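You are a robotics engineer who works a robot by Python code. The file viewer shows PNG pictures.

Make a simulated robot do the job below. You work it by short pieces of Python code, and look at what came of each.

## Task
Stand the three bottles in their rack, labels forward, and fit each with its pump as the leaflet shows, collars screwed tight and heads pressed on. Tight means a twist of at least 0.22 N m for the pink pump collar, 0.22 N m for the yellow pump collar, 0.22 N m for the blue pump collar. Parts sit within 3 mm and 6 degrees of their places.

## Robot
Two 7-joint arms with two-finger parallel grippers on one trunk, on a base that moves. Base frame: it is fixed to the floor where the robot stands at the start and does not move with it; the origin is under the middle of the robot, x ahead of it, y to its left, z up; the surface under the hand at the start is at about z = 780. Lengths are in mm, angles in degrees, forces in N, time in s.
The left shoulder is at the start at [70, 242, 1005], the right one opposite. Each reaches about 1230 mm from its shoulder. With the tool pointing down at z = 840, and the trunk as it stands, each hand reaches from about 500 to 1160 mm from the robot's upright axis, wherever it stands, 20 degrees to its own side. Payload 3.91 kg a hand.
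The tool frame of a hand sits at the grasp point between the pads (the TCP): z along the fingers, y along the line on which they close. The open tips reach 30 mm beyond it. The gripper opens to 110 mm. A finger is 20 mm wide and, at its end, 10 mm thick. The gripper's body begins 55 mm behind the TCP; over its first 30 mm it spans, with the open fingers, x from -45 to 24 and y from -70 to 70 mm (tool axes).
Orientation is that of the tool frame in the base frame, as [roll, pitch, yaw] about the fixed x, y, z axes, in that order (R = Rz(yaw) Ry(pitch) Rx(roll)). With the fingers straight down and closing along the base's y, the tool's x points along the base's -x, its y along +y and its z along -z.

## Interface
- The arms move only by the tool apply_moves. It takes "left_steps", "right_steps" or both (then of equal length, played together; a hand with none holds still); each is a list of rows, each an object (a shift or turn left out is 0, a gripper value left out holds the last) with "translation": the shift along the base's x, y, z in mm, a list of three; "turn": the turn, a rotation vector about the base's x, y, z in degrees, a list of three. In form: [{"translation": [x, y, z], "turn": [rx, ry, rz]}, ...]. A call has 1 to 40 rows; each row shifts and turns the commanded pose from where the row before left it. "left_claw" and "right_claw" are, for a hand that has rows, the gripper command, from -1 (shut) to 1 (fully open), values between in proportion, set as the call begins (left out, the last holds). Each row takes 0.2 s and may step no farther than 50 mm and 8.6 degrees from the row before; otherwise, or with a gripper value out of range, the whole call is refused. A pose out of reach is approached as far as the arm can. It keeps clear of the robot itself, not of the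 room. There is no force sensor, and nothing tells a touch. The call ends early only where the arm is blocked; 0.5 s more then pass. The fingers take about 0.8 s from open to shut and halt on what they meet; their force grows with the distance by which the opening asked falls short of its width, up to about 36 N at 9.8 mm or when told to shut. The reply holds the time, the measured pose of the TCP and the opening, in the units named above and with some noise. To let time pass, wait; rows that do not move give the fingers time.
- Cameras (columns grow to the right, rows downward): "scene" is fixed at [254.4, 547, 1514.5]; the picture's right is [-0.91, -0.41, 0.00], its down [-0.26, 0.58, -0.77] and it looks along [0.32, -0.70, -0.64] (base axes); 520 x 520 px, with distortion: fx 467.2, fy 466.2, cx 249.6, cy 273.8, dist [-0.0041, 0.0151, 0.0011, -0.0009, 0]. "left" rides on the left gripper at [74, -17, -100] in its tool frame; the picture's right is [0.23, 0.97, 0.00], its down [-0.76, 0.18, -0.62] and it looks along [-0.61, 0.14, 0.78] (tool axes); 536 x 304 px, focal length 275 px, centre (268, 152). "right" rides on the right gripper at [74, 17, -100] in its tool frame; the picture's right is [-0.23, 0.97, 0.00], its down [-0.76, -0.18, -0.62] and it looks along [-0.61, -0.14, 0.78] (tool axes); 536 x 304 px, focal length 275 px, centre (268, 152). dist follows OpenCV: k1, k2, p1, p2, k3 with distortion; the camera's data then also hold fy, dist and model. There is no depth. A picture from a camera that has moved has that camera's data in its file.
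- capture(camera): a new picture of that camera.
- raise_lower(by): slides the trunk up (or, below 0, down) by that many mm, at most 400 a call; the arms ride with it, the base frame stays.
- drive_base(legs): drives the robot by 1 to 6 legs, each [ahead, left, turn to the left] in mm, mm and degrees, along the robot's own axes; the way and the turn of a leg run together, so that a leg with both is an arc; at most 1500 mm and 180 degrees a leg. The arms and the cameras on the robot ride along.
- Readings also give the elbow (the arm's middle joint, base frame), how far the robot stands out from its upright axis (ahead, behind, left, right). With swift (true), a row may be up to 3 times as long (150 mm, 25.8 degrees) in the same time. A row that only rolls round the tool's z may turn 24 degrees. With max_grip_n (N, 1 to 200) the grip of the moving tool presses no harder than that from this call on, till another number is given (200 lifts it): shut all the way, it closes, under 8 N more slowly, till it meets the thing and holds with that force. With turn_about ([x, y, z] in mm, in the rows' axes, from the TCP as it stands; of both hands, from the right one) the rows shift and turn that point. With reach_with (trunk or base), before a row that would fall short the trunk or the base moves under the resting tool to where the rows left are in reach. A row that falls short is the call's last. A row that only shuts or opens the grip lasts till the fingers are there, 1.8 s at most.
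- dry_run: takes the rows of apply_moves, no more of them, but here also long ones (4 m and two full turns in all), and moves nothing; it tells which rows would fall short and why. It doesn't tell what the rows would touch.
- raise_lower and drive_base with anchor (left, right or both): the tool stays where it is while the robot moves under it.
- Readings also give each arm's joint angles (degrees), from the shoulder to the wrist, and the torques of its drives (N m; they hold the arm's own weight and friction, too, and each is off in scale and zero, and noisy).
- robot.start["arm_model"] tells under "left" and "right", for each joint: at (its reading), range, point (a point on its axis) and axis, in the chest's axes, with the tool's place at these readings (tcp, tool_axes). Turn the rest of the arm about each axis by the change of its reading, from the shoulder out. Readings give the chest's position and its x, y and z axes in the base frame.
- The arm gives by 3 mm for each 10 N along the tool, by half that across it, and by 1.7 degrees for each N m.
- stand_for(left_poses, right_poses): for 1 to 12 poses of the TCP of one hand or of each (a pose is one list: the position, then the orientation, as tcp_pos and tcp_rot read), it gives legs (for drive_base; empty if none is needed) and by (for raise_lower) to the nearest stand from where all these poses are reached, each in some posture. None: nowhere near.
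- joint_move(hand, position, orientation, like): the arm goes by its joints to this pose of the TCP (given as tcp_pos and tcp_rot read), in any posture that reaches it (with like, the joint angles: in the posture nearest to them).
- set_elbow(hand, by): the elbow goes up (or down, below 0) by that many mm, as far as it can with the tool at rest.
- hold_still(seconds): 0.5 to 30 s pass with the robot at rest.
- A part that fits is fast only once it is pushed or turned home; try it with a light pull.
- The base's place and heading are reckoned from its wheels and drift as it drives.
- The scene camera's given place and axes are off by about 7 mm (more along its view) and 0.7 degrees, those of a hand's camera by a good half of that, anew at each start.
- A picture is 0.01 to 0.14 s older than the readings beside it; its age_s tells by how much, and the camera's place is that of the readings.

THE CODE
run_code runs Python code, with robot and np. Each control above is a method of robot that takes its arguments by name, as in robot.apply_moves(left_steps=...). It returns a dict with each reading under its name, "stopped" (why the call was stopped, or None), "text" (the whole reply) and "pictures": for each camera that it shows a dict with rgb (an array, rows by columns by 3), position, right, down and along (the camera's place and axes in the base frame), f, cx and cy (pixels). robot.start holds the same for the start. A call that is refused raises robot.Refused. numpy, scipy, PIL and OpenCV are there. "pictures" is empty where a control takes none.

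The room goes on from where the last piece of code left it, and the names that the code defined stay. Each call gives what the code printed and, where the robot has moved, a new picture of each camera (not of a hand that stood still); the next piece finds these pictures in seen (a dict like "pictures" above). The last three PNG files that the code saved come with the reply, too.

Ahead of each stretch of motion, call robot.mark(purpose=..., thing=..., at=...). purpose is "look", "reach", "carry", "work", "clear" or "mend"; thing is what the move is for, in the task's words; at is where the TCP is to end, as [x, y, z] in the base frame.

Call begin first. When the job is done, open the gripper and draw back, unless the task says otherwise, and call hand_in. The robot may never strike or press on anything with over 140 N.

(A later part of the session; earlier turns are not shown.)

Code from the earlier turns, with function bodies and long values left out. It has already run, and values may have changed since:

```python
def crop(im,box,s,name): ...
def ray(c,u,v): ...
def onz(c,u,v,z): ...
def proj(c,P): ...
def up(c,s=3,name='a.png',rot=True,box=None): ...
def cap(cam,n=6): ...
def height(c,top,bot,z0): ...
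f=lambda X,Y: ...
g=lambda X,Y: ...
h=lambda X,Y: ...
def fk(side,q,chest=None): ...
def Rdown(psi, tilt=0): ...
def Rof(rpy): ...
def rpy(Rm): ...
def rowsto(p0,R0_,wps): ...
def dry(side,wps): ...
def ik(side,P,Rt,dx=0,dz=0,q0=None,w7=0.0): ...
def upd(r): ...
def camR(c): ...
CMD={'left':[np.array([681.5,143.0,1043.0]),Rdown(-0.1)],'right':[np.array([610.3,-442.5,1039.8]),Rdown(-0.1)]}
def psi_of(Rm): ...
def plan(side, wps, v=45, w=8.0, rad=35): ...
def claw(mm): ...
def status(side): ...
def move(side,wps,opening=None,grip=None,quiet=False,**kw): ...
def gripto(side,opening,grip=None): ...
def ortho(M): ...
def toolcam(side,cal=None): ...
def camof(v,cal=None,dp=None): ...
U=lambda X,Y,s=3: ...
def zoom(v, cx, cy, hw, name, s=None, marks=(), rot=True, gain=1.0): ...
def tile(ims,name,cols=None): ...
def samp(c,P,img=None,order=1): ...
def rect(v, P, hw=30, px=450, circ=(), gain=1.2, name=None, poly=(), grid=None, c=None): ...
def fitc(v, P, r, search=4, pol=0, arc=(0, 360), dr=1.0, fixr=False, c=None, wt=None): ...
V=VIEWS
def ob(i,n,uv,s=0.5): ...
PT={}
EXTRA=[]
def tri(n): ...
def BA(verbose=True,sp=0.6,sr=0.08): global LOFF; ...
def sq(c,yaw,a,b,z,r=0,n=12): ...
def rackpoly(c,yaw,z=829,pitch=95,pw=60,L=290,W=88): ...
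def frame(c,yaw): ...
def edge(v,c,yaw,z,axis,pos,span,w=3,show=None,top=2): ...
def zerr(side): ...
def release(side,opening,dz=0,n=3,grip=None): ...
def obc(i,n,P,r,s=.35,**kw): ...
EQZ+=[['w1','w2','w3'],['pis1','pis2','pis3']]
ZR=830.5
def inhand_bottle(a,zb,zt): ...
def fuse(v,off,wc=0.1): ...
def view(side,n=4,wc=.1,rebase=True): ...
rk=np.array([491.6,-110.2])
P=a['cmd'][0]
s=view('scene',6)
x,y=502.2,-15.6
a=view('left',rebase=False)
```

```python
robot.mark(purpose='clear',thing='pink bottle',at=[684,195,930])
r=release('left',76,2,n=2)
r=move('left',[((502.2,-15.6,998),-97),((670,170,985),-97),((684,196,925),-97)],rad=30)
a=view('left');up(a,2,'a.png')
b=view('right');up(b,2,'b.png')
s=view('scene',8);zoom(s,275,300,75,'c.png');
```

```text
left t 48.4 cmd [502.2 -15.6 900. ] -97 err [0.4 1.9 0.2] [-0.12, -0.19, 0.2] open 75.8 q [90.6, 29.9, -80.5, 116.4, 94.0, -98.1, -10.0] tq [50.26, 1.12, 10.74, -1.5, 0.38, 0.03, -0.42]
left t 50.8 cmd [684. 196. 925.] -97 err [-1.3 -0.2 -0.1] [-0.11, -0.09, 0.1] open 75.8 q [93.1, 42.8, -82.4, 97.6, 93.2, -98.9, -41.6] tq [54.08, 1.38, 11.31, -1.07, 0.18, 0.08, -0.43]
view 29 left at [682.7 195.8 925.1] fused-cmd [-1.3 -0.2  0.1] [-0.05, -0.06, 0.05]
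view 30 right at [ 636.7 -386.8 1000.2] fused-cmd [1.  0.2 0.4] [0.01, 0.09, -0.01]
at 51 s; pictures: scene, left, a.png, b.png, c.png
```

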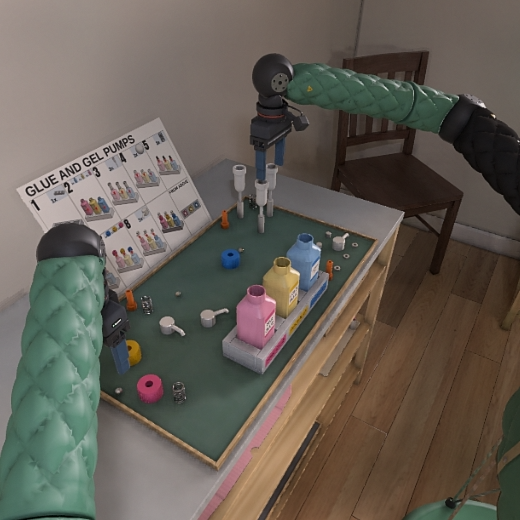

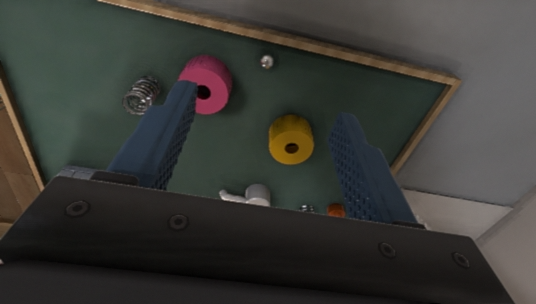

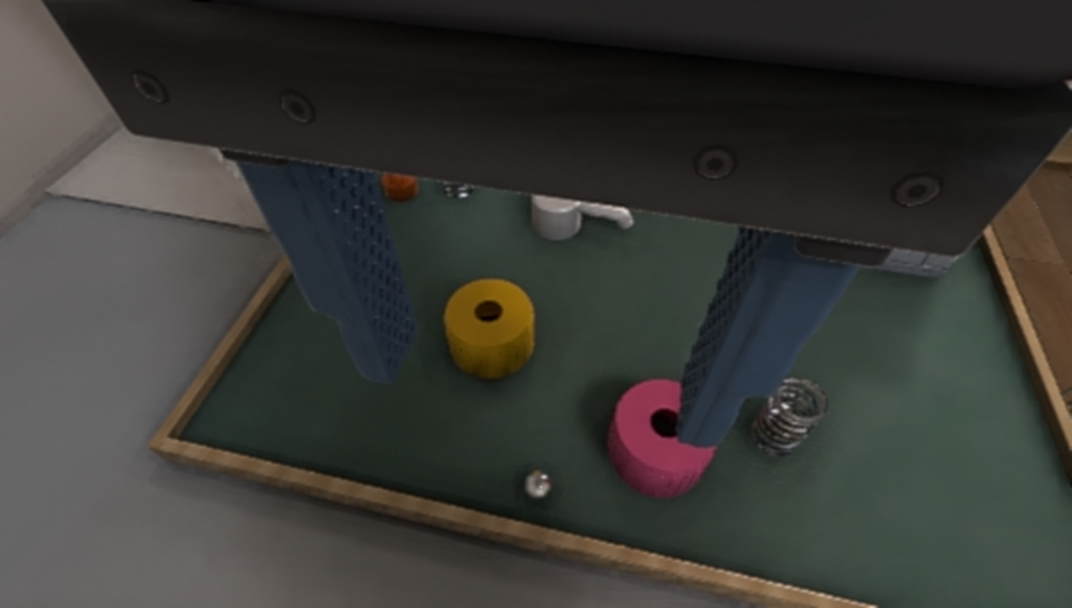

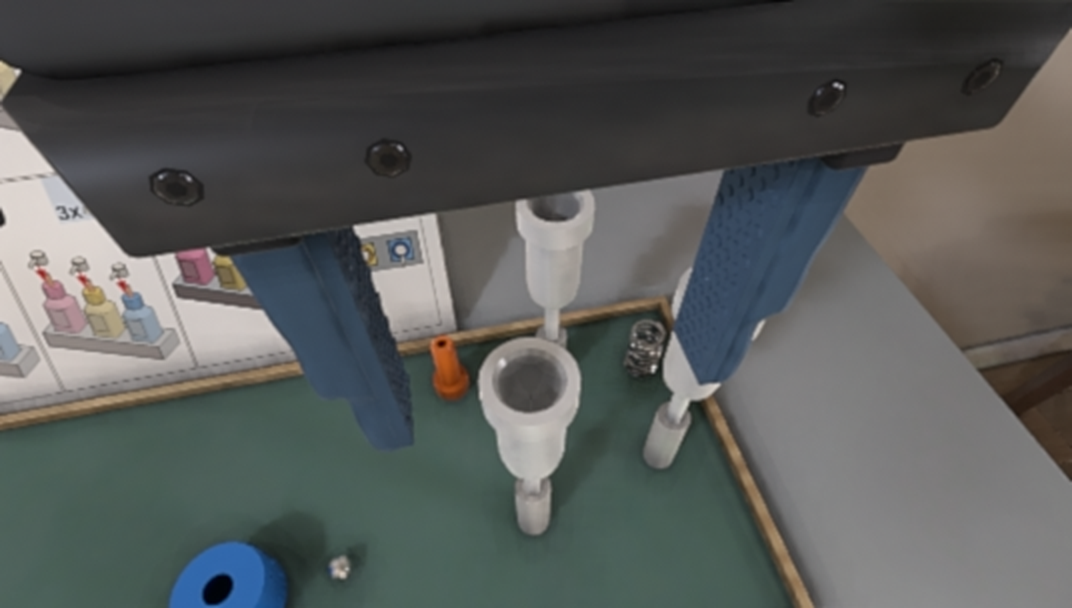

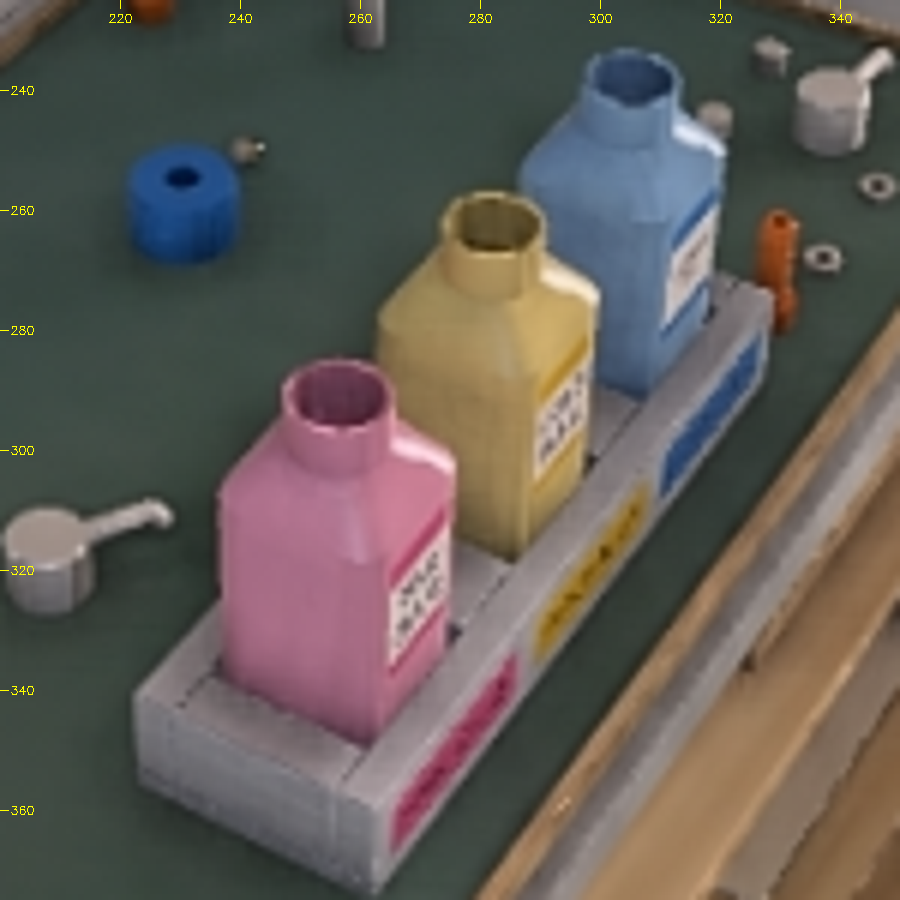

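```python
def circ3(x,y,z,r,n=40):
    a=np.linspace(0,2*np.pi,n,endpoint=False);return np.c_[x+r*np.cos(a),y+r*np.sin(a),0*a+z]
def over(v,P,prof,hw,s=None,gain=1.1,ctr=None):
    c=camof(v);m=[proj(c,circ3(P[0],P[1],z,r)) for z,r in prof]
    u=proj(c,[P[0],P[1],np.mean([z for z,r in prof]) if ctr is None else ctr])[0]
    return zoom(v,u[0],u[1],hw,None,s=s,marks=m,gain=gain)
for n,p in {'ball1':(538,484),'yelC':(488,311),'pinkC':(666,422),'fr1':(150,443)}.items(): ob(29,n,U(*p,2),.5 if n!='fr1' else 1)
obc(21,'body2',PT['body2'],17.2,pol=-1,arc=(-100,100));obc(30,'body2',PT['body2'],17.2,pol=-1,arc=(-100,100))
for n,p in {'ball3':(340,567),'bluC':(217,589),'pis2':(442,343)}.items(): ob(30,n,U(*p,2))
for n,p in {'NP':(338,397),'NY':(493,226),'NB':(632,78)}.items(): ob(31,n,(200+p[0]/6,225+p[1]/6),.3)
obc(19,'NB',(480,-204,941.3),14.4,pol=1)
EQZ.append(['NP','NY','NB']);EXTRA.append(lambda P:(P['NB'][2]-P['blueN'][2]-7.8)/.6)
EXTRA.append(lambda P:(P['NP']+P['NB']-2*P['NY'])[:2]/1.0);EXTRA.append(lambda P:(np.linalg.norm(P['NP']-P['NB'])-190)/1.0)
PT.update(NP=np.array([503,-16,941.3]),NY=np.array([491.6,-110,941.3]),NB=np.array([480,-204,941.3]))
V[31]['position']=V[5]['position']
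BA(1)
prof=[(935,17.2),(923,17.2),(885,14),(872,3.5),(837,8.5),(787.3,8.5)]
tile([over(V[2],PT['body1'],prof,55,7),over(V[5],PT['body1'],prof,32,12)],'a.png')
tile([over(V[2],PT['body1'],[(935,.1),(787,.1)],55,7),over(V[5],PT['body1'],[(935,.1),(787,.1)],32,12)],'b.png')
```

```text
21 body2 (array([ 658.7, -387.9,  935.1]), 17.51, 9.8)
30 body2 (array([ 659.3, -387.4,  935.1]), 17.53, 10.3)
19 NB (array([ 480.5, -203.1,  941.3]), 14.3, 7.6)
cost 26.6 n 362 fw 9.19 left off [-0.38, -0.45, -0.39, 0.03, -0.0, -0.04]
right [-2.45, 3.24, 2.67, -0.31, 0.14, -0.47]
left [0.93, 0.44, 0.4, 0.05, -0.12, 0.12]
scene [1.46, -2.56, -13.38, 0.4, 0.32, 0.88]
{'NB': [480.4, -203.2, 941.3], 'NP': [503.9, -14.7, 941.3], 'NY': [492.4, -108.9, 941.4], 'ball1': [683.3, 185.7, 793.4], 'ball2': [722.5, -80.9, 793.5], 'ball3': [667.3, -285.9, 793.4], 'bluC': [670.7, -234.9, 812.6], 'blueN': [546.8, -385.0, 933.5], 'blueN2': [568.6, -431.1, 933.5], 'body1': [738.9, -427.9, 935.2], 'body2': [658.9, -387.8, 935.1], 'body3': [668.6, -468.8, 935.1], 'fr1': [859.0, 184.3, 791.6], 'pinkC': [631.7, 160.7, 812.7], 'pinkN': [718.0, -139.0, 933.5], 'pis1': [794.3, -5.5, 835.6], 'pis2': [754.4, -366.5, 835.7], 'pis3': [440.3, -281.7, 835.8], 'w1': [430.4, -323.7, 789.6], 'w2': [423.4, -377.9, 789.6], 'w3': [416.7, -432.4, 789.7], 'yelC': [715.7, 109.7, 812.6], 'yelN': [564.2, -290.4, 933.5]}
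at 51 s; pictures: a.png, b.png
```

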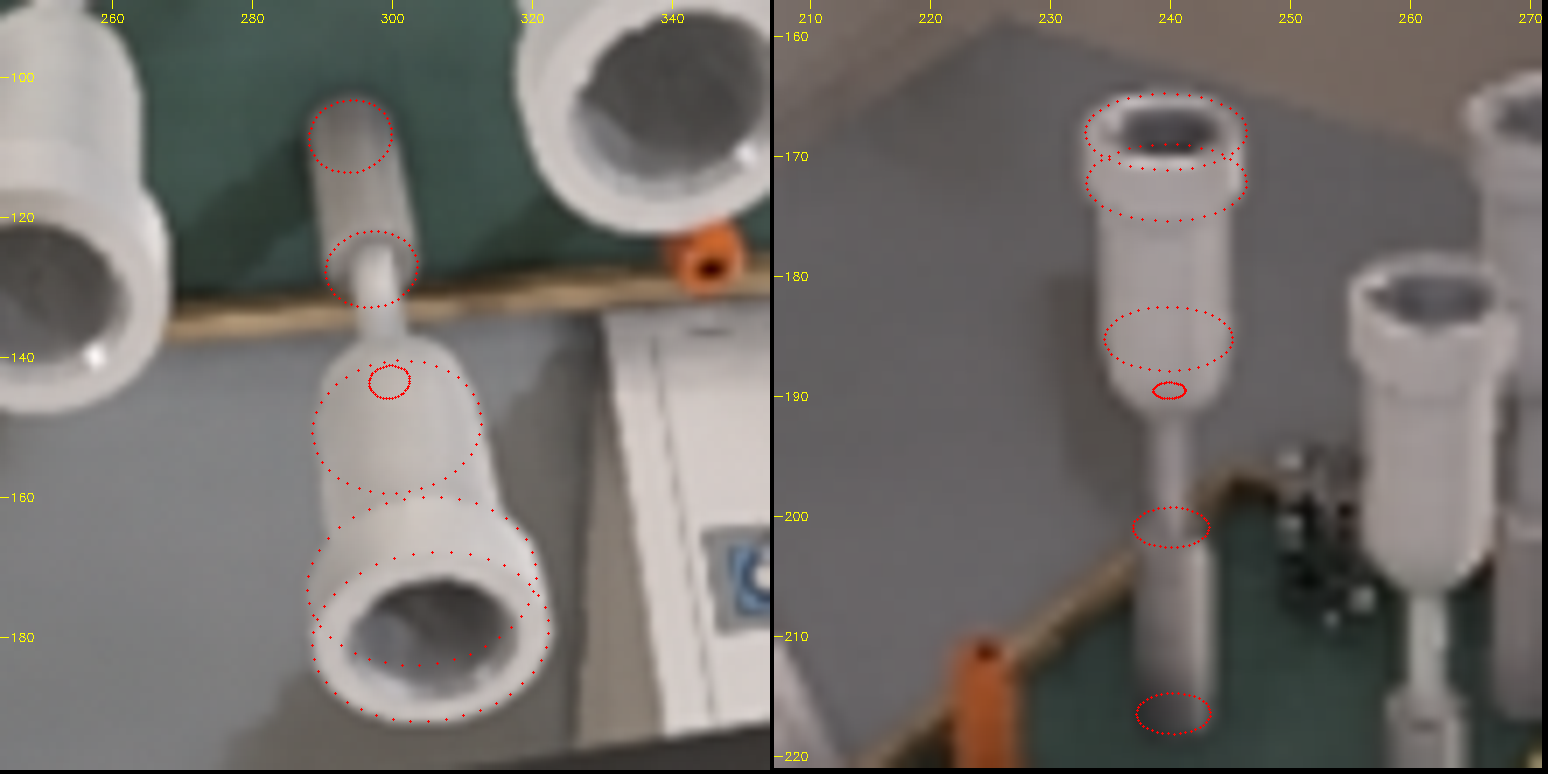

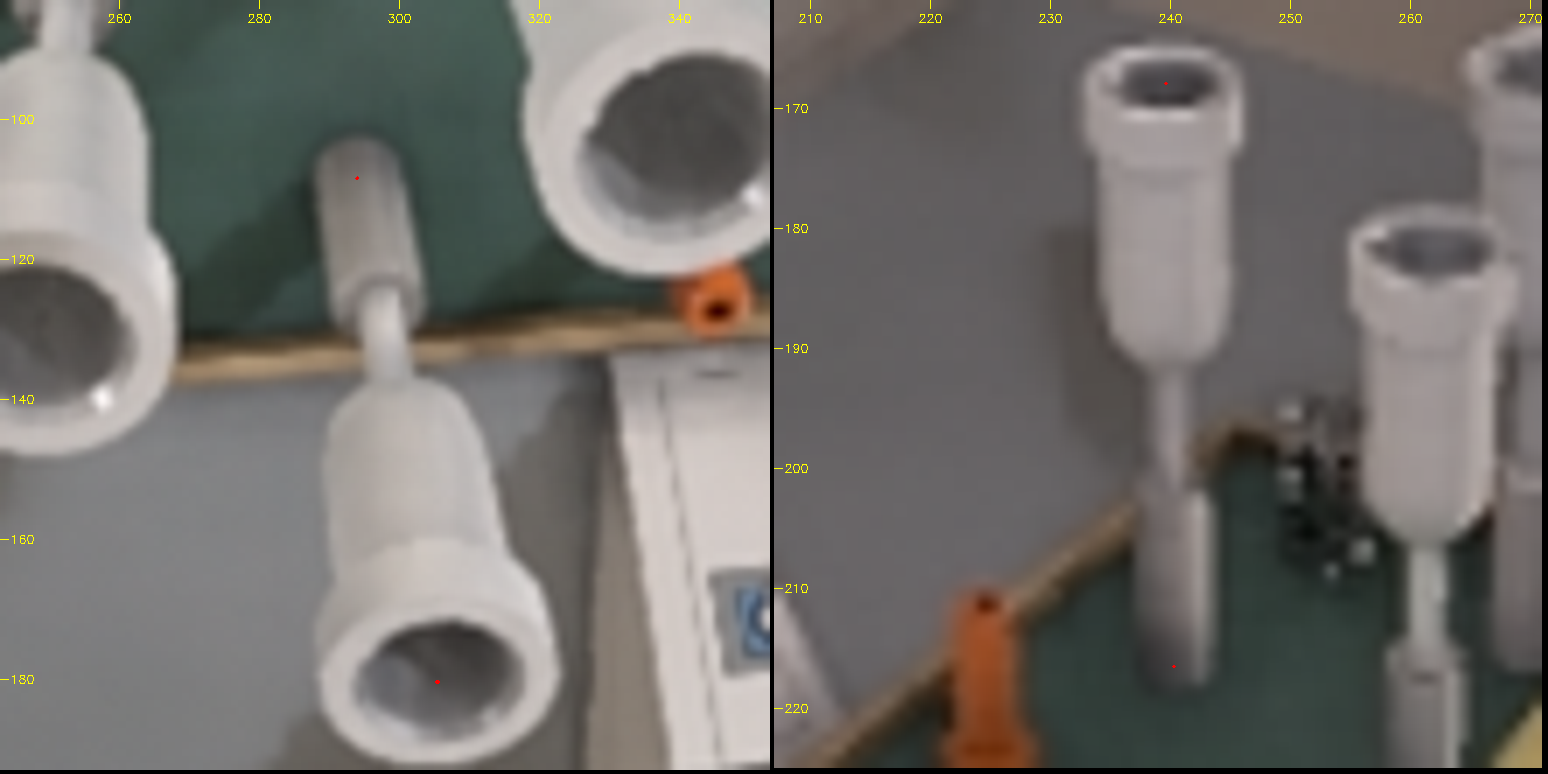

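```python
robot.mark(purpose='reach',thing='pump body',at=[659,-388,950])
q=PT['body2']
r=move('right',[((q[0]-1,q[1],985),-7),((q[0],q[1],970),-7,15)],opening=56,rad=10)
a=view('right')
c=fitc(a,q,17.4,pol=-1,arc=(-110,100));print(c)
c2=fitc(a,c[0],12.6,pol=1,search=1.5,dr=.5);print(c2)
rect(a,c[0],30,600,circ=[(*c[0][:2],c[1]),(*c2[0][:2],c2[1])],name='a.png',gain=1)
dry('right',[((659,-388,1040),Rdown(-7)),((580,-200,1115),Rdown(-7)),((504,-15,1115),Rdown(-7)),((504,-15,968),Rdown(-7))])
```

```text
right t 52.0 cmd [ 658.9 -387.8  970. ] -7 err [-0.5  1.4  1.7] [-0.19, 0.12, -0.2] open 56.2 q [95.6, 56.9, -79.9, 97.7, -85.4, 104.1, -131.5] tq [60.2, -0.7, 25.87, 0.04, -0.33, -0.43, 0.26]
view 32 right at [ 657.9 -386.8  971.6] fused-cmd [-1.   1.   1.6] [-0.14, 0.13, -0.1]
(array([ 659.1, -387.9,  935.1]), 17.43, 8.2)
(array([ 657.6, -387.9,  935.1]), 11.54, 5.4)
right every row is in reach
at 52 s; pictures: scene, right, a.png
```

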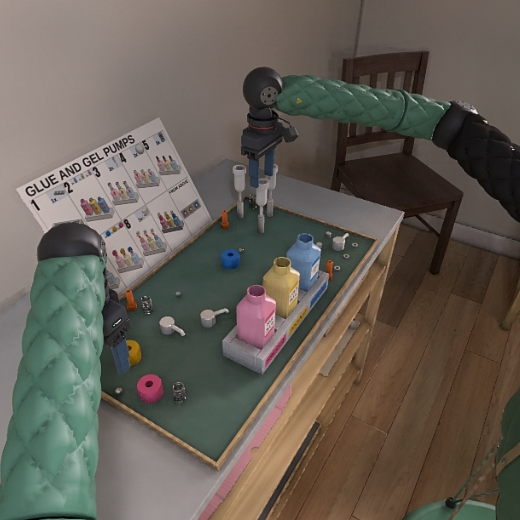

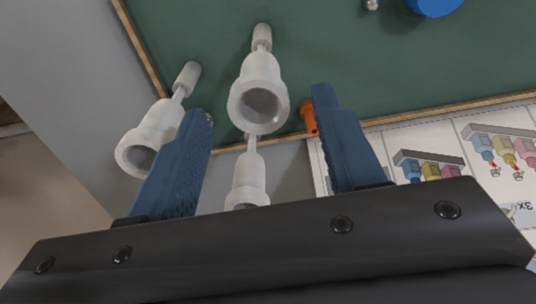

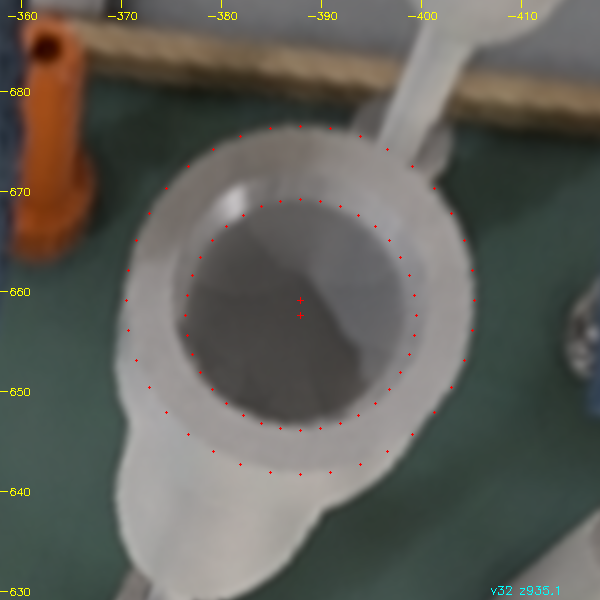

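```python
r=move('right',[((659.1,-387.9,950),-7,12)])
r=gripto('right',0,grip=18)
a=view('right')
print(fitc(a,(659.1,-387.9,935.1),17.4,pol=-1,arc=(-50,40),fixr=True,search=2))
robot.mark(purpose='carry',thing='pump body',at=[504,-15,968])
p=CMD['right'][0]
r=move('right',[((p[0],p[1],1035),-7,30),((620,-290,1120),-7),((512,-40,1125),-7),((503.9,-14.7,1116),-7,20)],rad=20)
b=view('right');up(b,3,'b.png')
up(a,2,'a.png')
```

```text
right t 53.1 cmd [ 659.1 -387.9  950. ] -7 err [0.  0.3 0.7] [-0.19, 0.12, -0.2] open 56.2 q [94.1, 57.4, -80.2, 98.2, -86.3, 102.7, -131.7] tq [60.85, -0.44, 24.64, 1.74, -0.34, -0.17, 0.23]
right t 54.5 cmd [ 659.1 -387.9  950. ] -7 err [-0.1  0.6 -0.6] [0.09, -0.11, -0.1] open 33.8 q [94.0, 57.4, -80.0, 98.2, -86.2, 102.5, -131.6] tq [59.04, 0.17, 25.92, 1.78, -0.42, -0.63, 0.13]
view 33 right at [ 659.  -387.7  949.8] fused-cmd [-0.1  0.2 -0.2] [0.07, 0.01, -0.05]
(array([ 656.6, -385.4,  935.1]), 17.4, 1.0)
right t 58.5 cmd [ 503.9  -14.7 1116. ] -7 err [ 0.   0.3 -0.2] [0.09, -0.11, -0.1] open 33.8 q [118.9, 31.3, -89.7, 108.0, -62.2, 96.4, -94.6] tq [59.41, -1.99, 22.45, -4.5, -0.34, -0.3, 0.15]
view 34 right at [ 503.8  -14.8 1116.6] fused-cmd [-0.1 -0.1  0.6] [0.07, -0.02, -0.09]
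at 59 s; pictures: scene, right, b.png, a.png
```

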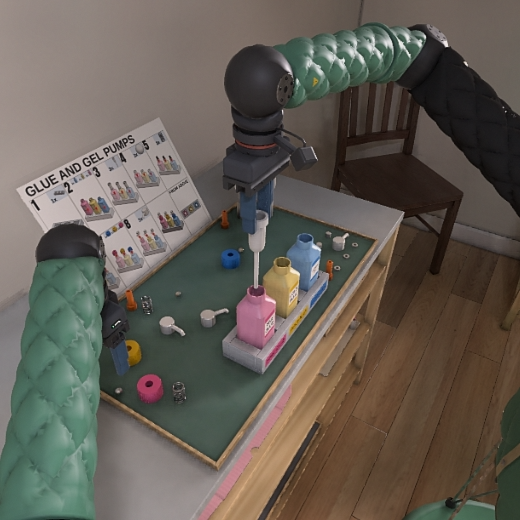

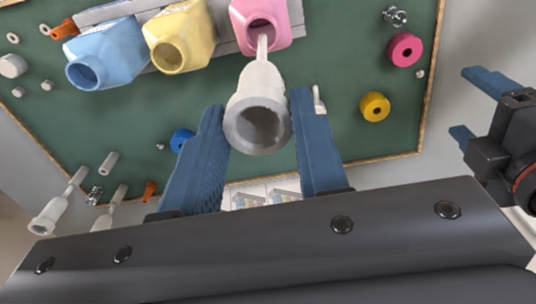

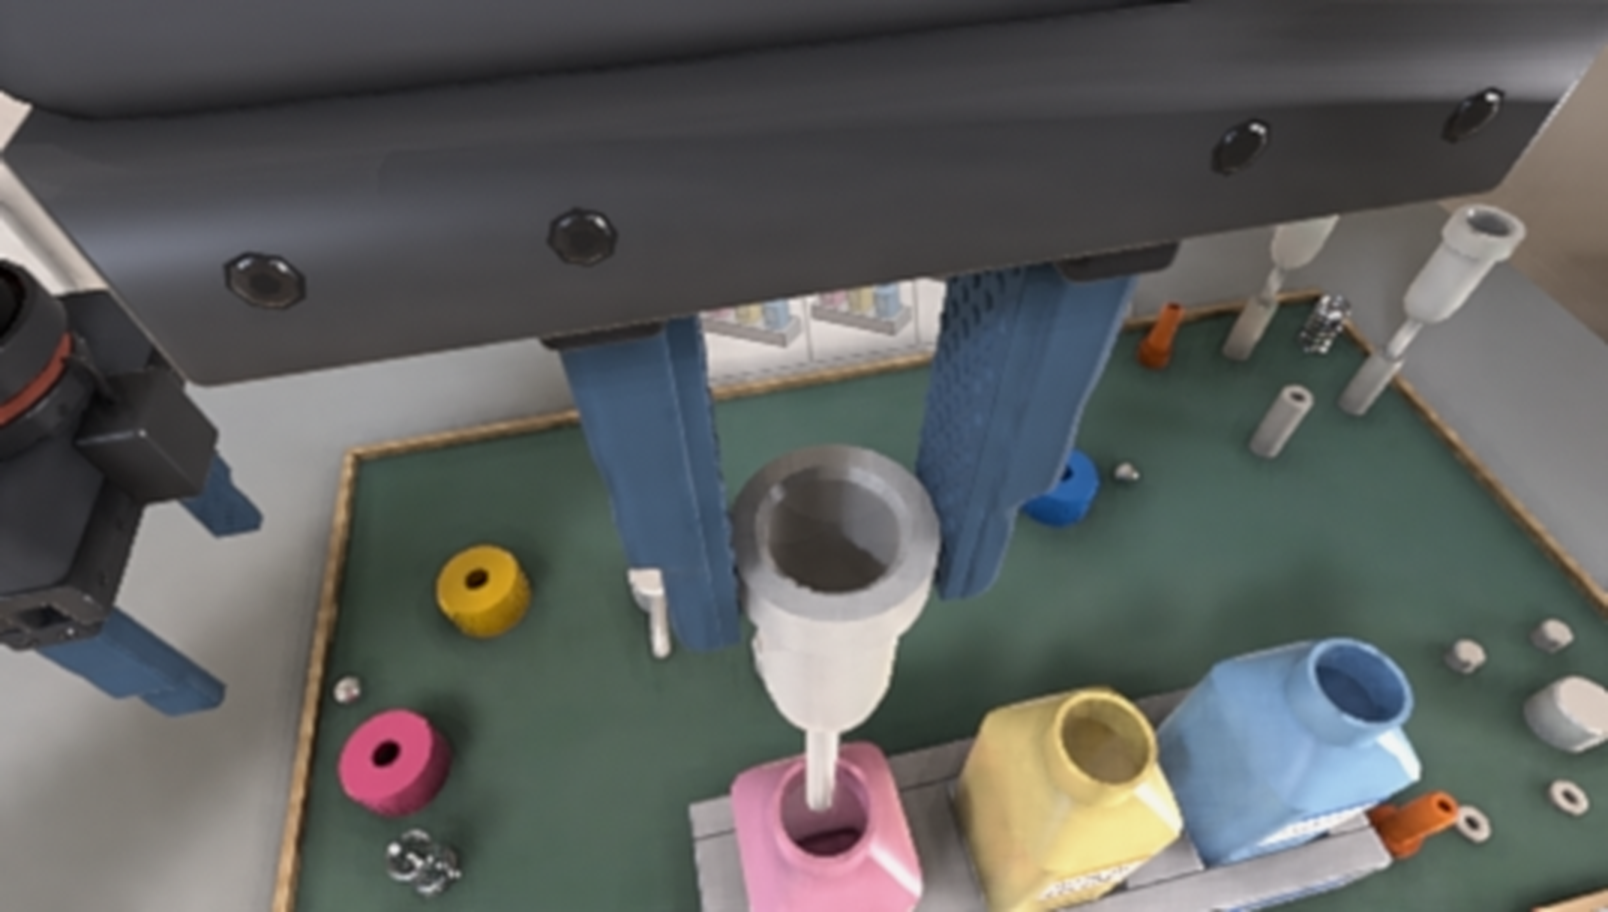

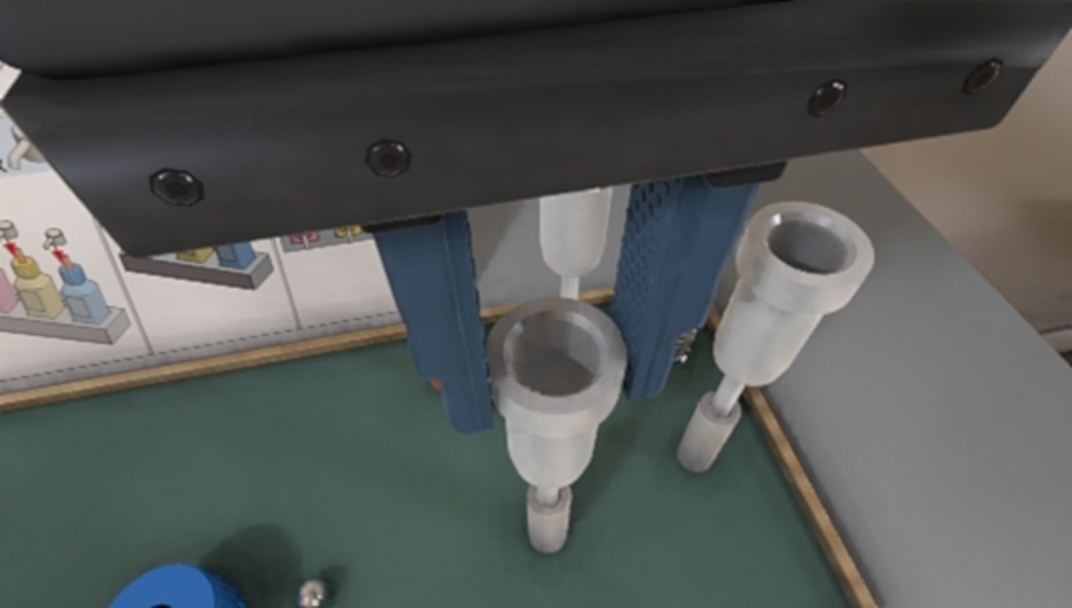

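```python
a=V[34]
for n,p in {'ball1':(347,690),'yelC':(477,579),'pinkC':(386,753),'fr1':(346,449),'ball3':(1127,472),'pis2':(1173,309),'pis3':(1441,806),'w2':(1568,797),'body3':(1490,222)}.items(): ob(34,n,U(*p),.5 if n!='fr1' else 1)
for n in('NP','NY','NB'): obc(34,n,PT[n],14.4,pol=1,search=3,dr=.4)
BA(1)
P=a['cmd'][0]+a['dp'][:3]
s=view('scene',6);s['position']=V[5]['position']
tip=(U(820,801),)
c=camof(a);print('P',P,'tip',onz(c,*U(820,799),P[2]-162))
fl=fitc(a,(P[0],P[1],P[2]-14.7),17.4,pol=0,arc=(-60,50),fixr=True,search=2);print(fl)
fl2=fitc(a,(P[0],P[1],P[2]-14.7),12.7,pol=1,arc=(110,240),search=2,dr=.3);print(fl2)
prof=[(P[2]-14.7,17.4),(P[2]-14.7,12.7),(P[2]-26.7,17.4),(P[2]-70,14),(P[2]-77,10),(P[2]-162,4)]
tile([over(a,P,prof,75,5,ctr=P[2]-50,gain=1),over(s,P,prof,48,8,ctr=P[2]-85)],'a.png')
```

```text
34 NP (array([503.6, -15.7, 941.3]), 14.19, 8.9)
34 NY (array([ 492.3, -110.5,  941.4]), 14.17, 10.7)
34 NB (array([ 479.5, -203.6,  941.3]), 14.08, 11.0)
cost 33.9 n 392 fw 9.2 left off [-0.23, -0.43, -0.31, 0.03, -0.01, -0.04]
right [-2.36, 3.23, 2.69, -0.3, 0.11, -0.49]
left [0.97, 0.39, 0.38, 0.03, -0.12, 0.12]
scene [0.7, -3.17, -11.3, 0.5, 0.33, 0.92]
{'NB': [480.3, -203.9, 941.0], 'NP': [504.1, -15.8, 941.0], 'NY': [492.6, -110.3, 941.1], 'ball1': [683.6, 185.9, 793.5], 'ball2': [722.7, -80.8, 793.5], 'ball3': [667.3, -285.9, 793.5], 'bluC': [670.7, -234.8, 812.7], 'blueN': [546.8, -385.0, 933.4], 'blueN2': [568.7, -431.1, 933.5], 'body1': [738.9, -427.8, 935.5], 'body2': [658.8, -387.7, 935.5], 'body3': [668.5, -468.7, 935.6], 'fr1': [859.2, 184.5, 791.9], 'pinkC': [631.9, 160.8, 812.7], 'pinkN': [718.2, -139.0, 933.5], 'pis1': [794.6, -5.4, 835.5], 'pis2': [754.7, -366.3, 835.5], 'pis3': [440.2, -281.7, 835.7], 'w1': [430.3, -323.8, 789.5], 'w2': [423.3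, -378.0, 789.6], 'w3': [416.7, -432.6, 789.6], 'yelC': [715.9, 109.7, 812.6], 'yelN': [564.2, -290.3, 933.5]}
P [ 504.2  -14.7 1116.4] tip [503.7 -13.9 954.4]
(array([ 503.7,  -14.9, 1101.7]), 17.4, 2.8)
(array([ 503.4,  -14.9, 1101.7]), 11.84, 8.7)
at 59 s; pictures: a.png
```

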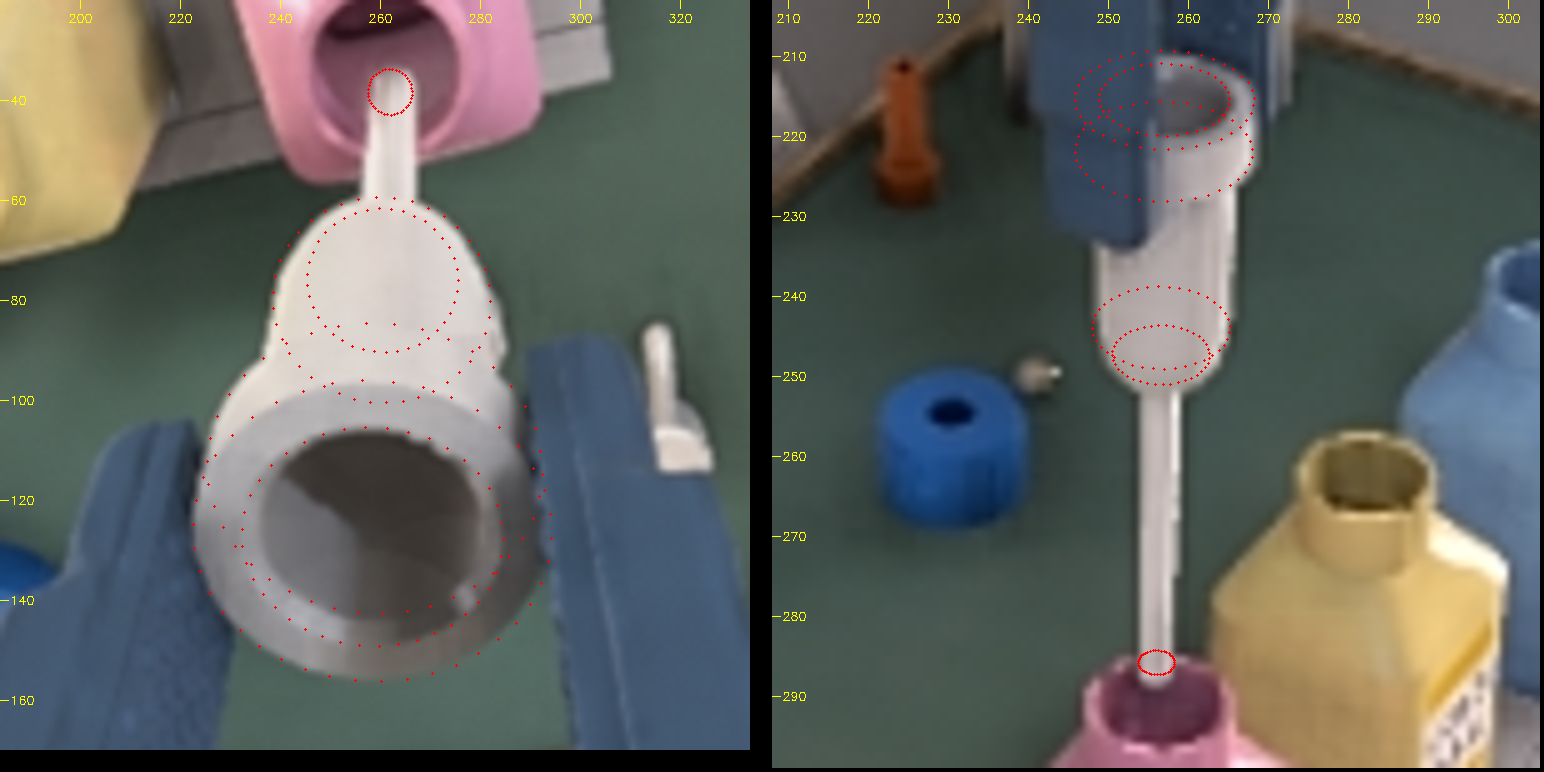

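```python
p=CMD['right'][0];x,y=p[0]+.4,p[1]-.9
r=move('right',[((x,y,1030),-7,35),((x,y,1002),-7,10)],rad=5)
a=view('right',rebase=False);up(a,2,'a.png')
if zerr('right')<2.5:
    r=move('right',[((x,y,975),-7,15),((x,y,965),-7,4)],rad=2)
    b=view('right',rebase=False);up(b,2,'b.png')
s=view('scene',6);s['position']=V[5]['position'];zoom(s,258,285,35,'c.png');
```

```text
right t 60.2 cmd [ 504.2  -15.7 1002. ] -7 err [ 0.4  0.5 -1.7] [0.09, -0.11, -0.1] open 33.8 q [112.6, 32.6, -93.9, 114.2, -69.8, 89.6, -92.1] tq [63.0, -0.68, 23.78, -3.97, -0.41, -0.55, 0.05]
view 36 right at [ 504.4  -15.6 1001. ] fused-cmd [ 0.2  0.1 -1. ] [0.06, 0.01, -0.07]
right t 61.6 cmd [504.2 -15.7 965. ] -7 err [ 0.5 -0.7  3.5] [-0.01, -0.1, -0.1] open 33.8 q [111.1, 32.6, -95.7, 115.3, -72.1, 87.6, -91.5] tq [55.6, -2.09, 19.4, -2.21, -0.51, -0.42, 0.33]
view 37 right at [503.8 -15.8 968.1] fused-cmd [-0.4 -0.2  3.1] [-0.03, 0.03, -0.07]
at 62 s; pictures: scene, right, a.png, b.png, c.png
```

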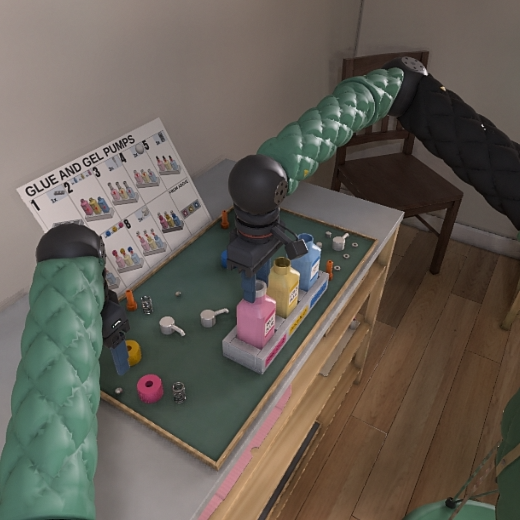

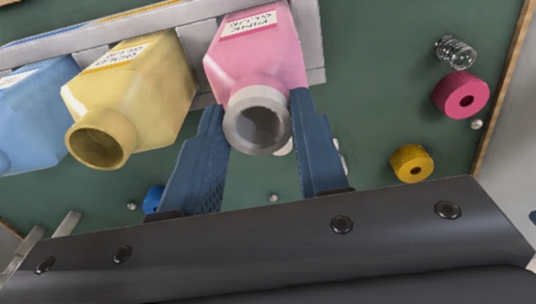

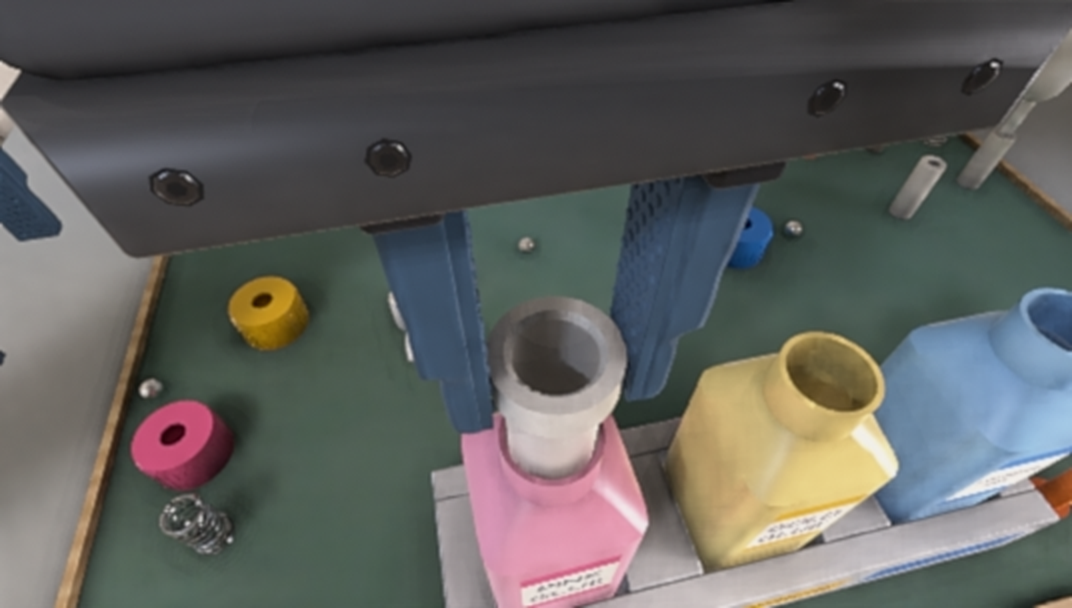

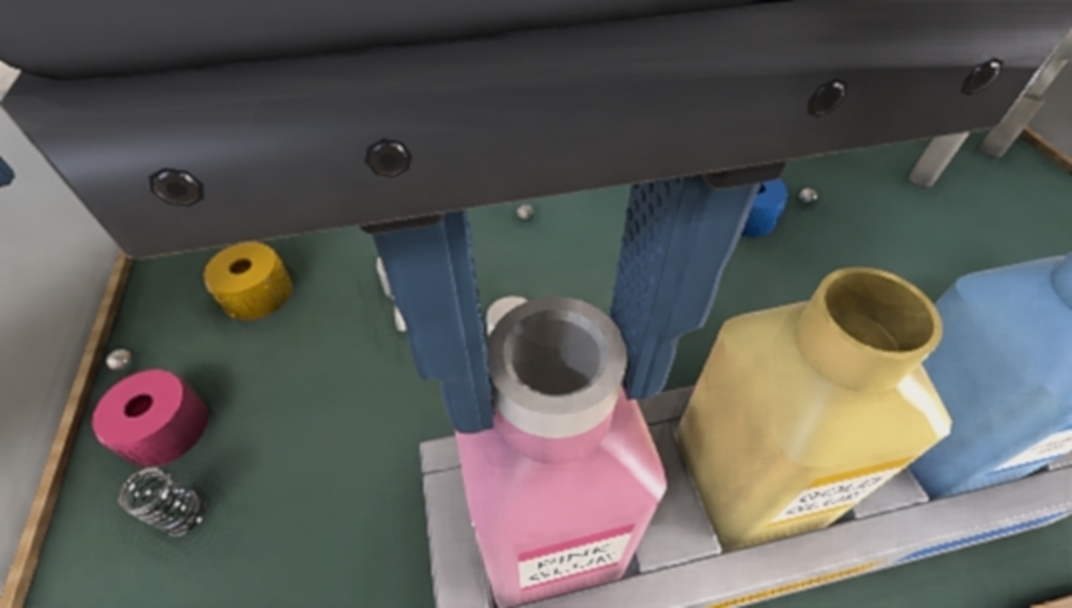

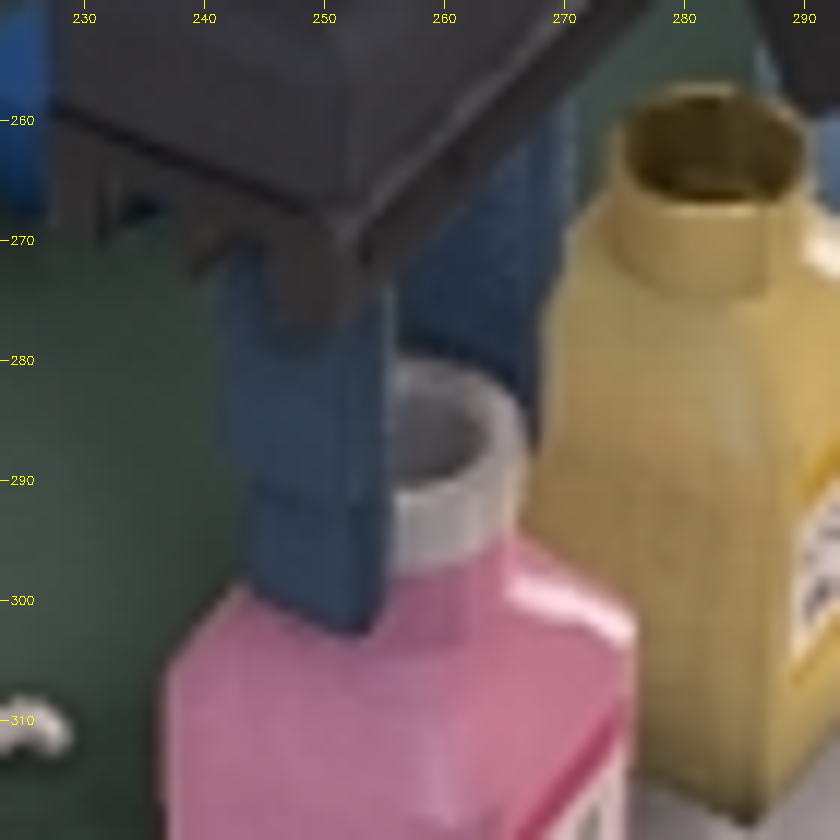

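```python
def scene(n=6):
    s=view('scene',n);s['position']=V[5]['position'];return s
robot.mark(purpose='clear',thing='pump body',at=[504,-16,1005])
r=release('right',56,2.5,n=2)
robot.mark(purpose='reach',thing='pump body',at=[668.5,-468.7,950])
q=PT['body3'];p=CMD['right'][0]
r=move('right',[((p[0],p[1],1012),-7,35),((q[0]-8,q[1]+10,1005),-7),((q[0],q[1],970),-7,20)],rad=20)
a=view('right')
c=fitc(a,q,17.4,pol=-1,arc=(-110,100),dr=.3);print(c)
c2=fitc(a,c[0],12.6,pol=1,search=1.5,dr=.3,arc=(120,240));print(c2)
rect(a,c[0],30,600,circ=[(*c[0][:2],c[1]),(*c2[0][:2],c2[1])],name='a.png',gain=1);
```

```text
right t 62.3 cmd [504.2 -15.7 967.5] -7 err [ 1.1  0.7 -0.7] [-0.09, 0.11, 0.0] open 55.6 q [111.0, 32.5, -95.7, 115.3, -72.1, 87.7, -91.5] tq [63.5, -1.21, 24.09, -1.48, -0.34, -0.57, 0.15]
right t 66.3 cmd [ 668.5 -468.7  970. ] -7 err [ 1.2  0.7 -0.8] [0.01, 0.1, -0.0] open 55.6 q [109.9, 60.7, -99.6, 92.8, -80.3, 96.9, -141.1] tq [57.39, -9.13, 24.68, -0.51, -0.5, -0.39, 0.23]
view 39 right at [ 669.1 -468.2  969.1] fused-cmd [ 0.6  0.5 -0.9] [0.0, 0.12, 0.0]
(array([ 668.3, -468. ,  935.6]), 17.27, 6.0)
(array([ 668.3, -467.1,  935.6]), 11.74, 8.1)
at 66 s; pictures: scene, right, a.png
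```

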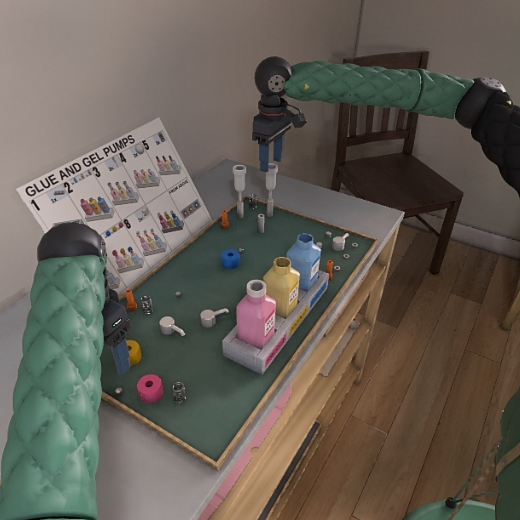

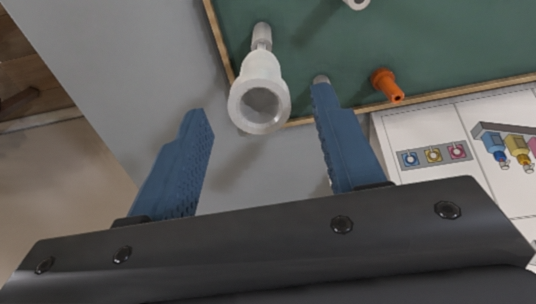

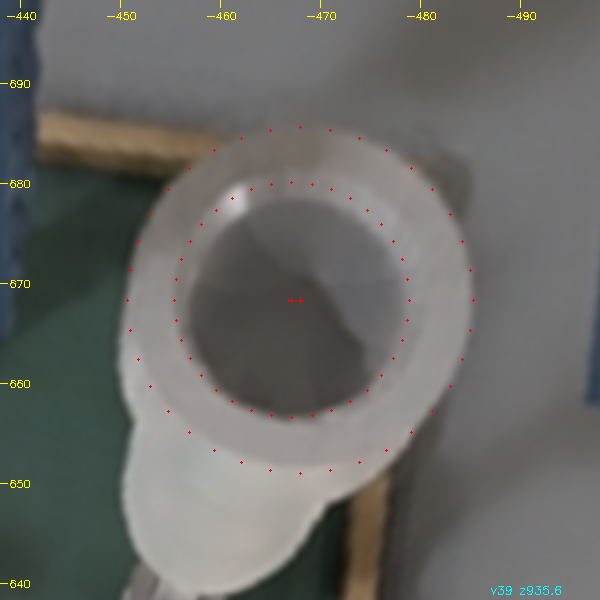

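```python
def carry_body(q,N,name):
    r=move('right',[((q[0],q[1],950),-7,12)])
    r=gripto('right',0,grip=18)
    a=view('right')
    robot.mark(purpose='carry',thing='pump body',at=[N[0],N[1],968])
    p=CMD['right'][0]
    r=move('right',[((p[0],p[1],1035),-7,30),((p[0]*.65+N[0]*.35,p[1]*.65+N[1]*.35,1122),-7),((N[0]+10,N[1]-18,1127),-7),((N[0],N[1],1118),-7,20)],rad=20)
    b=view('right');P=b['cmd'][0]
    n=fitc(b,N,14.25,pol=1,search=3,dr=.3);print('neck',n)
    fl=fitc(b,(P[0],P[1],P[2]-14.5),11.8,pol=1,arc=(110,240),search=2,dr=.2);print('flange',fl[0]-P,fl[1:])
    s=scene()
    prof=[(P[2]-14.7,17.4),(P[2]-26.7,17.4),(P[2]-70,14),(P[2]-162,4)]
    tile([over(b,P,prof,75,5,ctr=P[2]-50,gain=1),over(s,P,prof,48,8,ctr=P[2]-85)],'a.png')
    return n[0],fl[0]-P
n,fo=carry_body((668.3,-467.8),PT['NY'],'yellow')
```

```text
right t 67.4 cmd [ 668.3 -467.8  950. ] -7 err [ 0.4 -0.4  0.8] [-0.0, 0.0, -0.0] open 55.6 q [108.6, 61.0, -99.7, 93.5, -81.0, 95.7, -140.8] tq [57.37, -8.79, 24.32, -2.06, -0.57, -0.56, 0.18]
right t 69.0 cmd [ 668.3 -467.8  950. ] -7 err [ 0.2 -0.1  0.8] [-0.19, 0.12, 0.0] open 33.5 q [108.6, 60.9, -99.6, 93.5, -81.1, 95.9, -140.7] tq [56.96, -8.77, 25.33, -1.2, -0.37, -0.33, 0.29]
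view 40 right at [ 668.4 -468.4  951.5] fused-cmd [ 0.1 -0.6  1.5] [-0.16, 0.13, -0.04]
right t 72.9 cmd [ 492.6 -110.3 1118. ] -7 err [-0.3 -0.9  1.4] [-0.19, 0.12, 0.0] open 33.5 q [121.3, 41.1, -91.7, 112.7, -61.3, 98.2, -99.8] tq [55.19, -5.79, 21.07, -6.0, -0.32, -0.48, -0.05]
view 41 right at [ 492.  -111.1 1118.7] fused-cmd [-0.6 -0.8  0.7] [-0.15, 0.17, -0.04]
neck (array([ 492. , -109.9,  941.1]), 14.14, 8.7)
flange [ -1.1   0.9 -14.5] (11.15, 8.6)
at 73 s; pictures: scene, right, a.png
```

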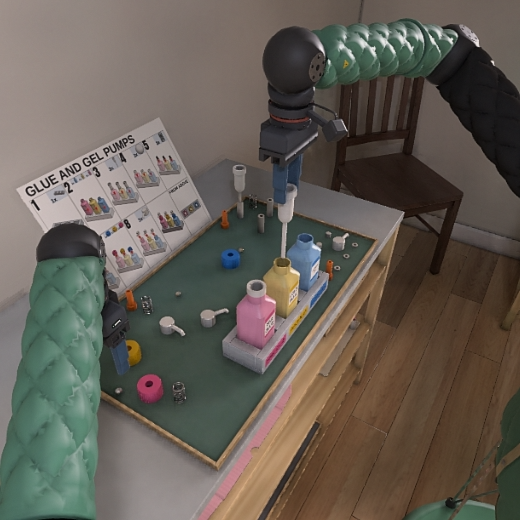

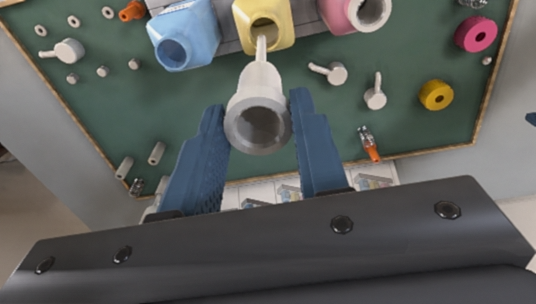

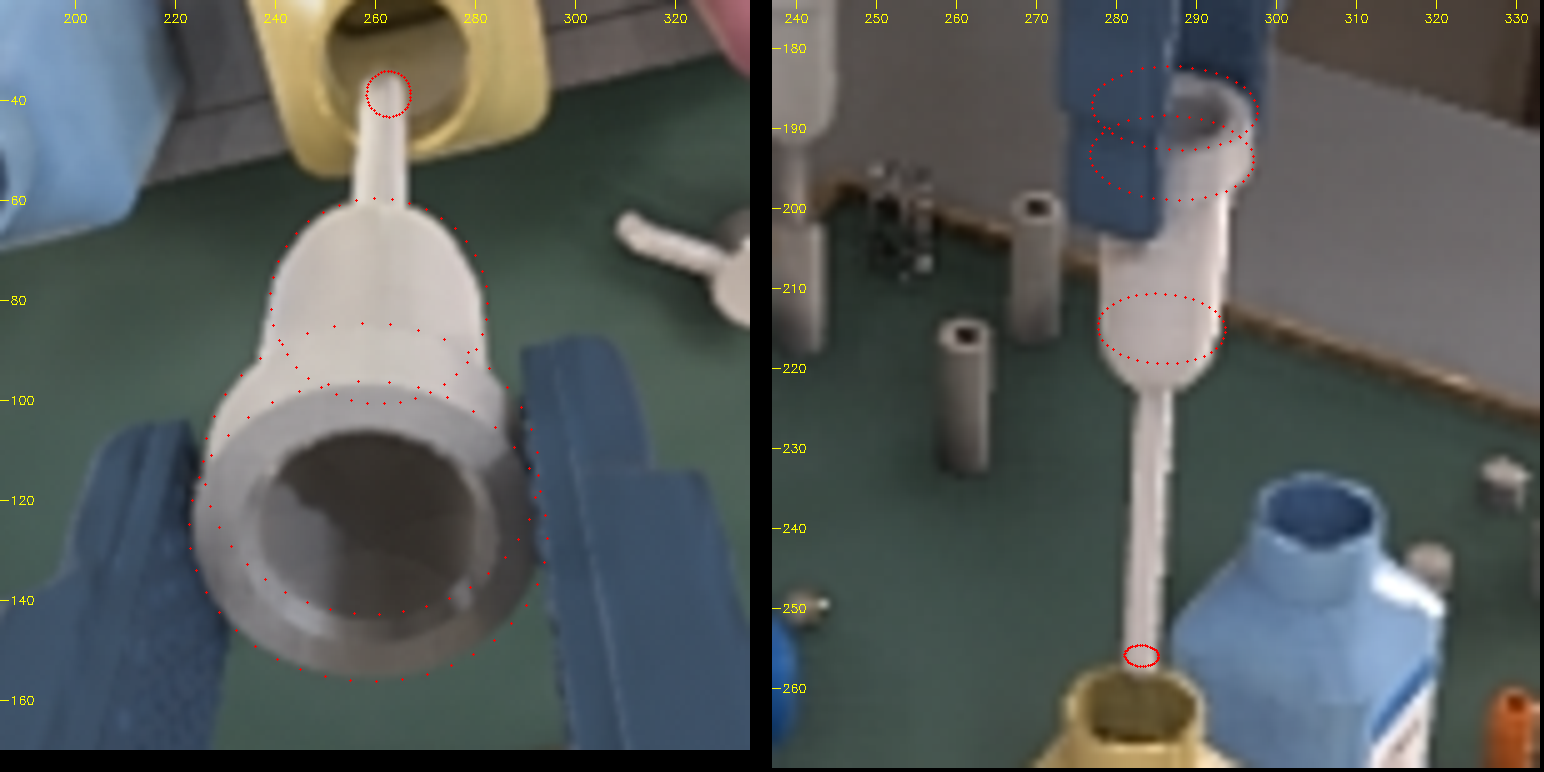

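```python
def seat_body(x,y,zf):
    r=move('right',[((x,y,1030),-7,35),((x,y,1002),-7,10)],rad=5)
    assert zerr('right')<2.5
    r=move('right',[((x,y,975),-7,15),((x,y,zf),-7,4)],rad=2)
    b=view('right',rebase=False);up(b,2,'b.png')
    return b
b=seat_body(492.1,-109.8,966)
assert abs(b['cmd'][0][2]-969)<2
robot.mark(purpose='clear',thing='pump body',at=[492,-110,1010])
r=release('right',56,2.5,n=2)
q=PT['body1'];p=CMD['right'][0]
robot.mark(purpose='reach',thing='pump body',at=[q[0],q[1],950])
r=move('right',[((p[0],p[1],1012),-7,35),((q[0]-10,q[1]+10,1005),-7),((q[0],q[1],970),-7,20)],rad=20)
a=view('right')
c=fitc(a,q,17.4,pol=0,arc=(-110,100),dr=.3);print(c)
rect(a,c[0],30,600,circ=[(*c[0][:2],c[1])],name='a.png',gain=1);
```

```text
right t 74.7 cmd [ 492.1 -109.8 1002. ] -7 err [ 0.6 -0.2 -2.5] [-0.19, 0.12, -0.2] open 33.5 q [114.6, 42.8, -95.8, 119.2, -69.4, 91.0, -97.3] tq [58.4, -4.45, 21.68, -4.29, -0.32, -0.54, 0.15]
right t 75.9 cmd [ 492.1 -109.8  966. ] -7 err [0.4 0.8 7.6] [0.57, -0.27, -0.2] open 33.5 q [112.9, 43.2, -97.0, 120.4, -71.9, 88.6, -96.9] tq [40.27, -4.64, 9.08, 1.1, -0.44, 0.21, 0.13]
view 43 right at [ 491.8 -109.5  972.7] fused-cmd [-0.3  0.3  6.7] [0.38, -0.17, -0.13]
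Traceback (most recent call last):
  File "code49", line 9, in <module>
    assert abs(b['cmd'][0][2]-969)<2
           ^^^^^^^^^^^^^^^^^^^^^^^^^
AssertionError
at 76 s; pictures: scene, right, b.png
```

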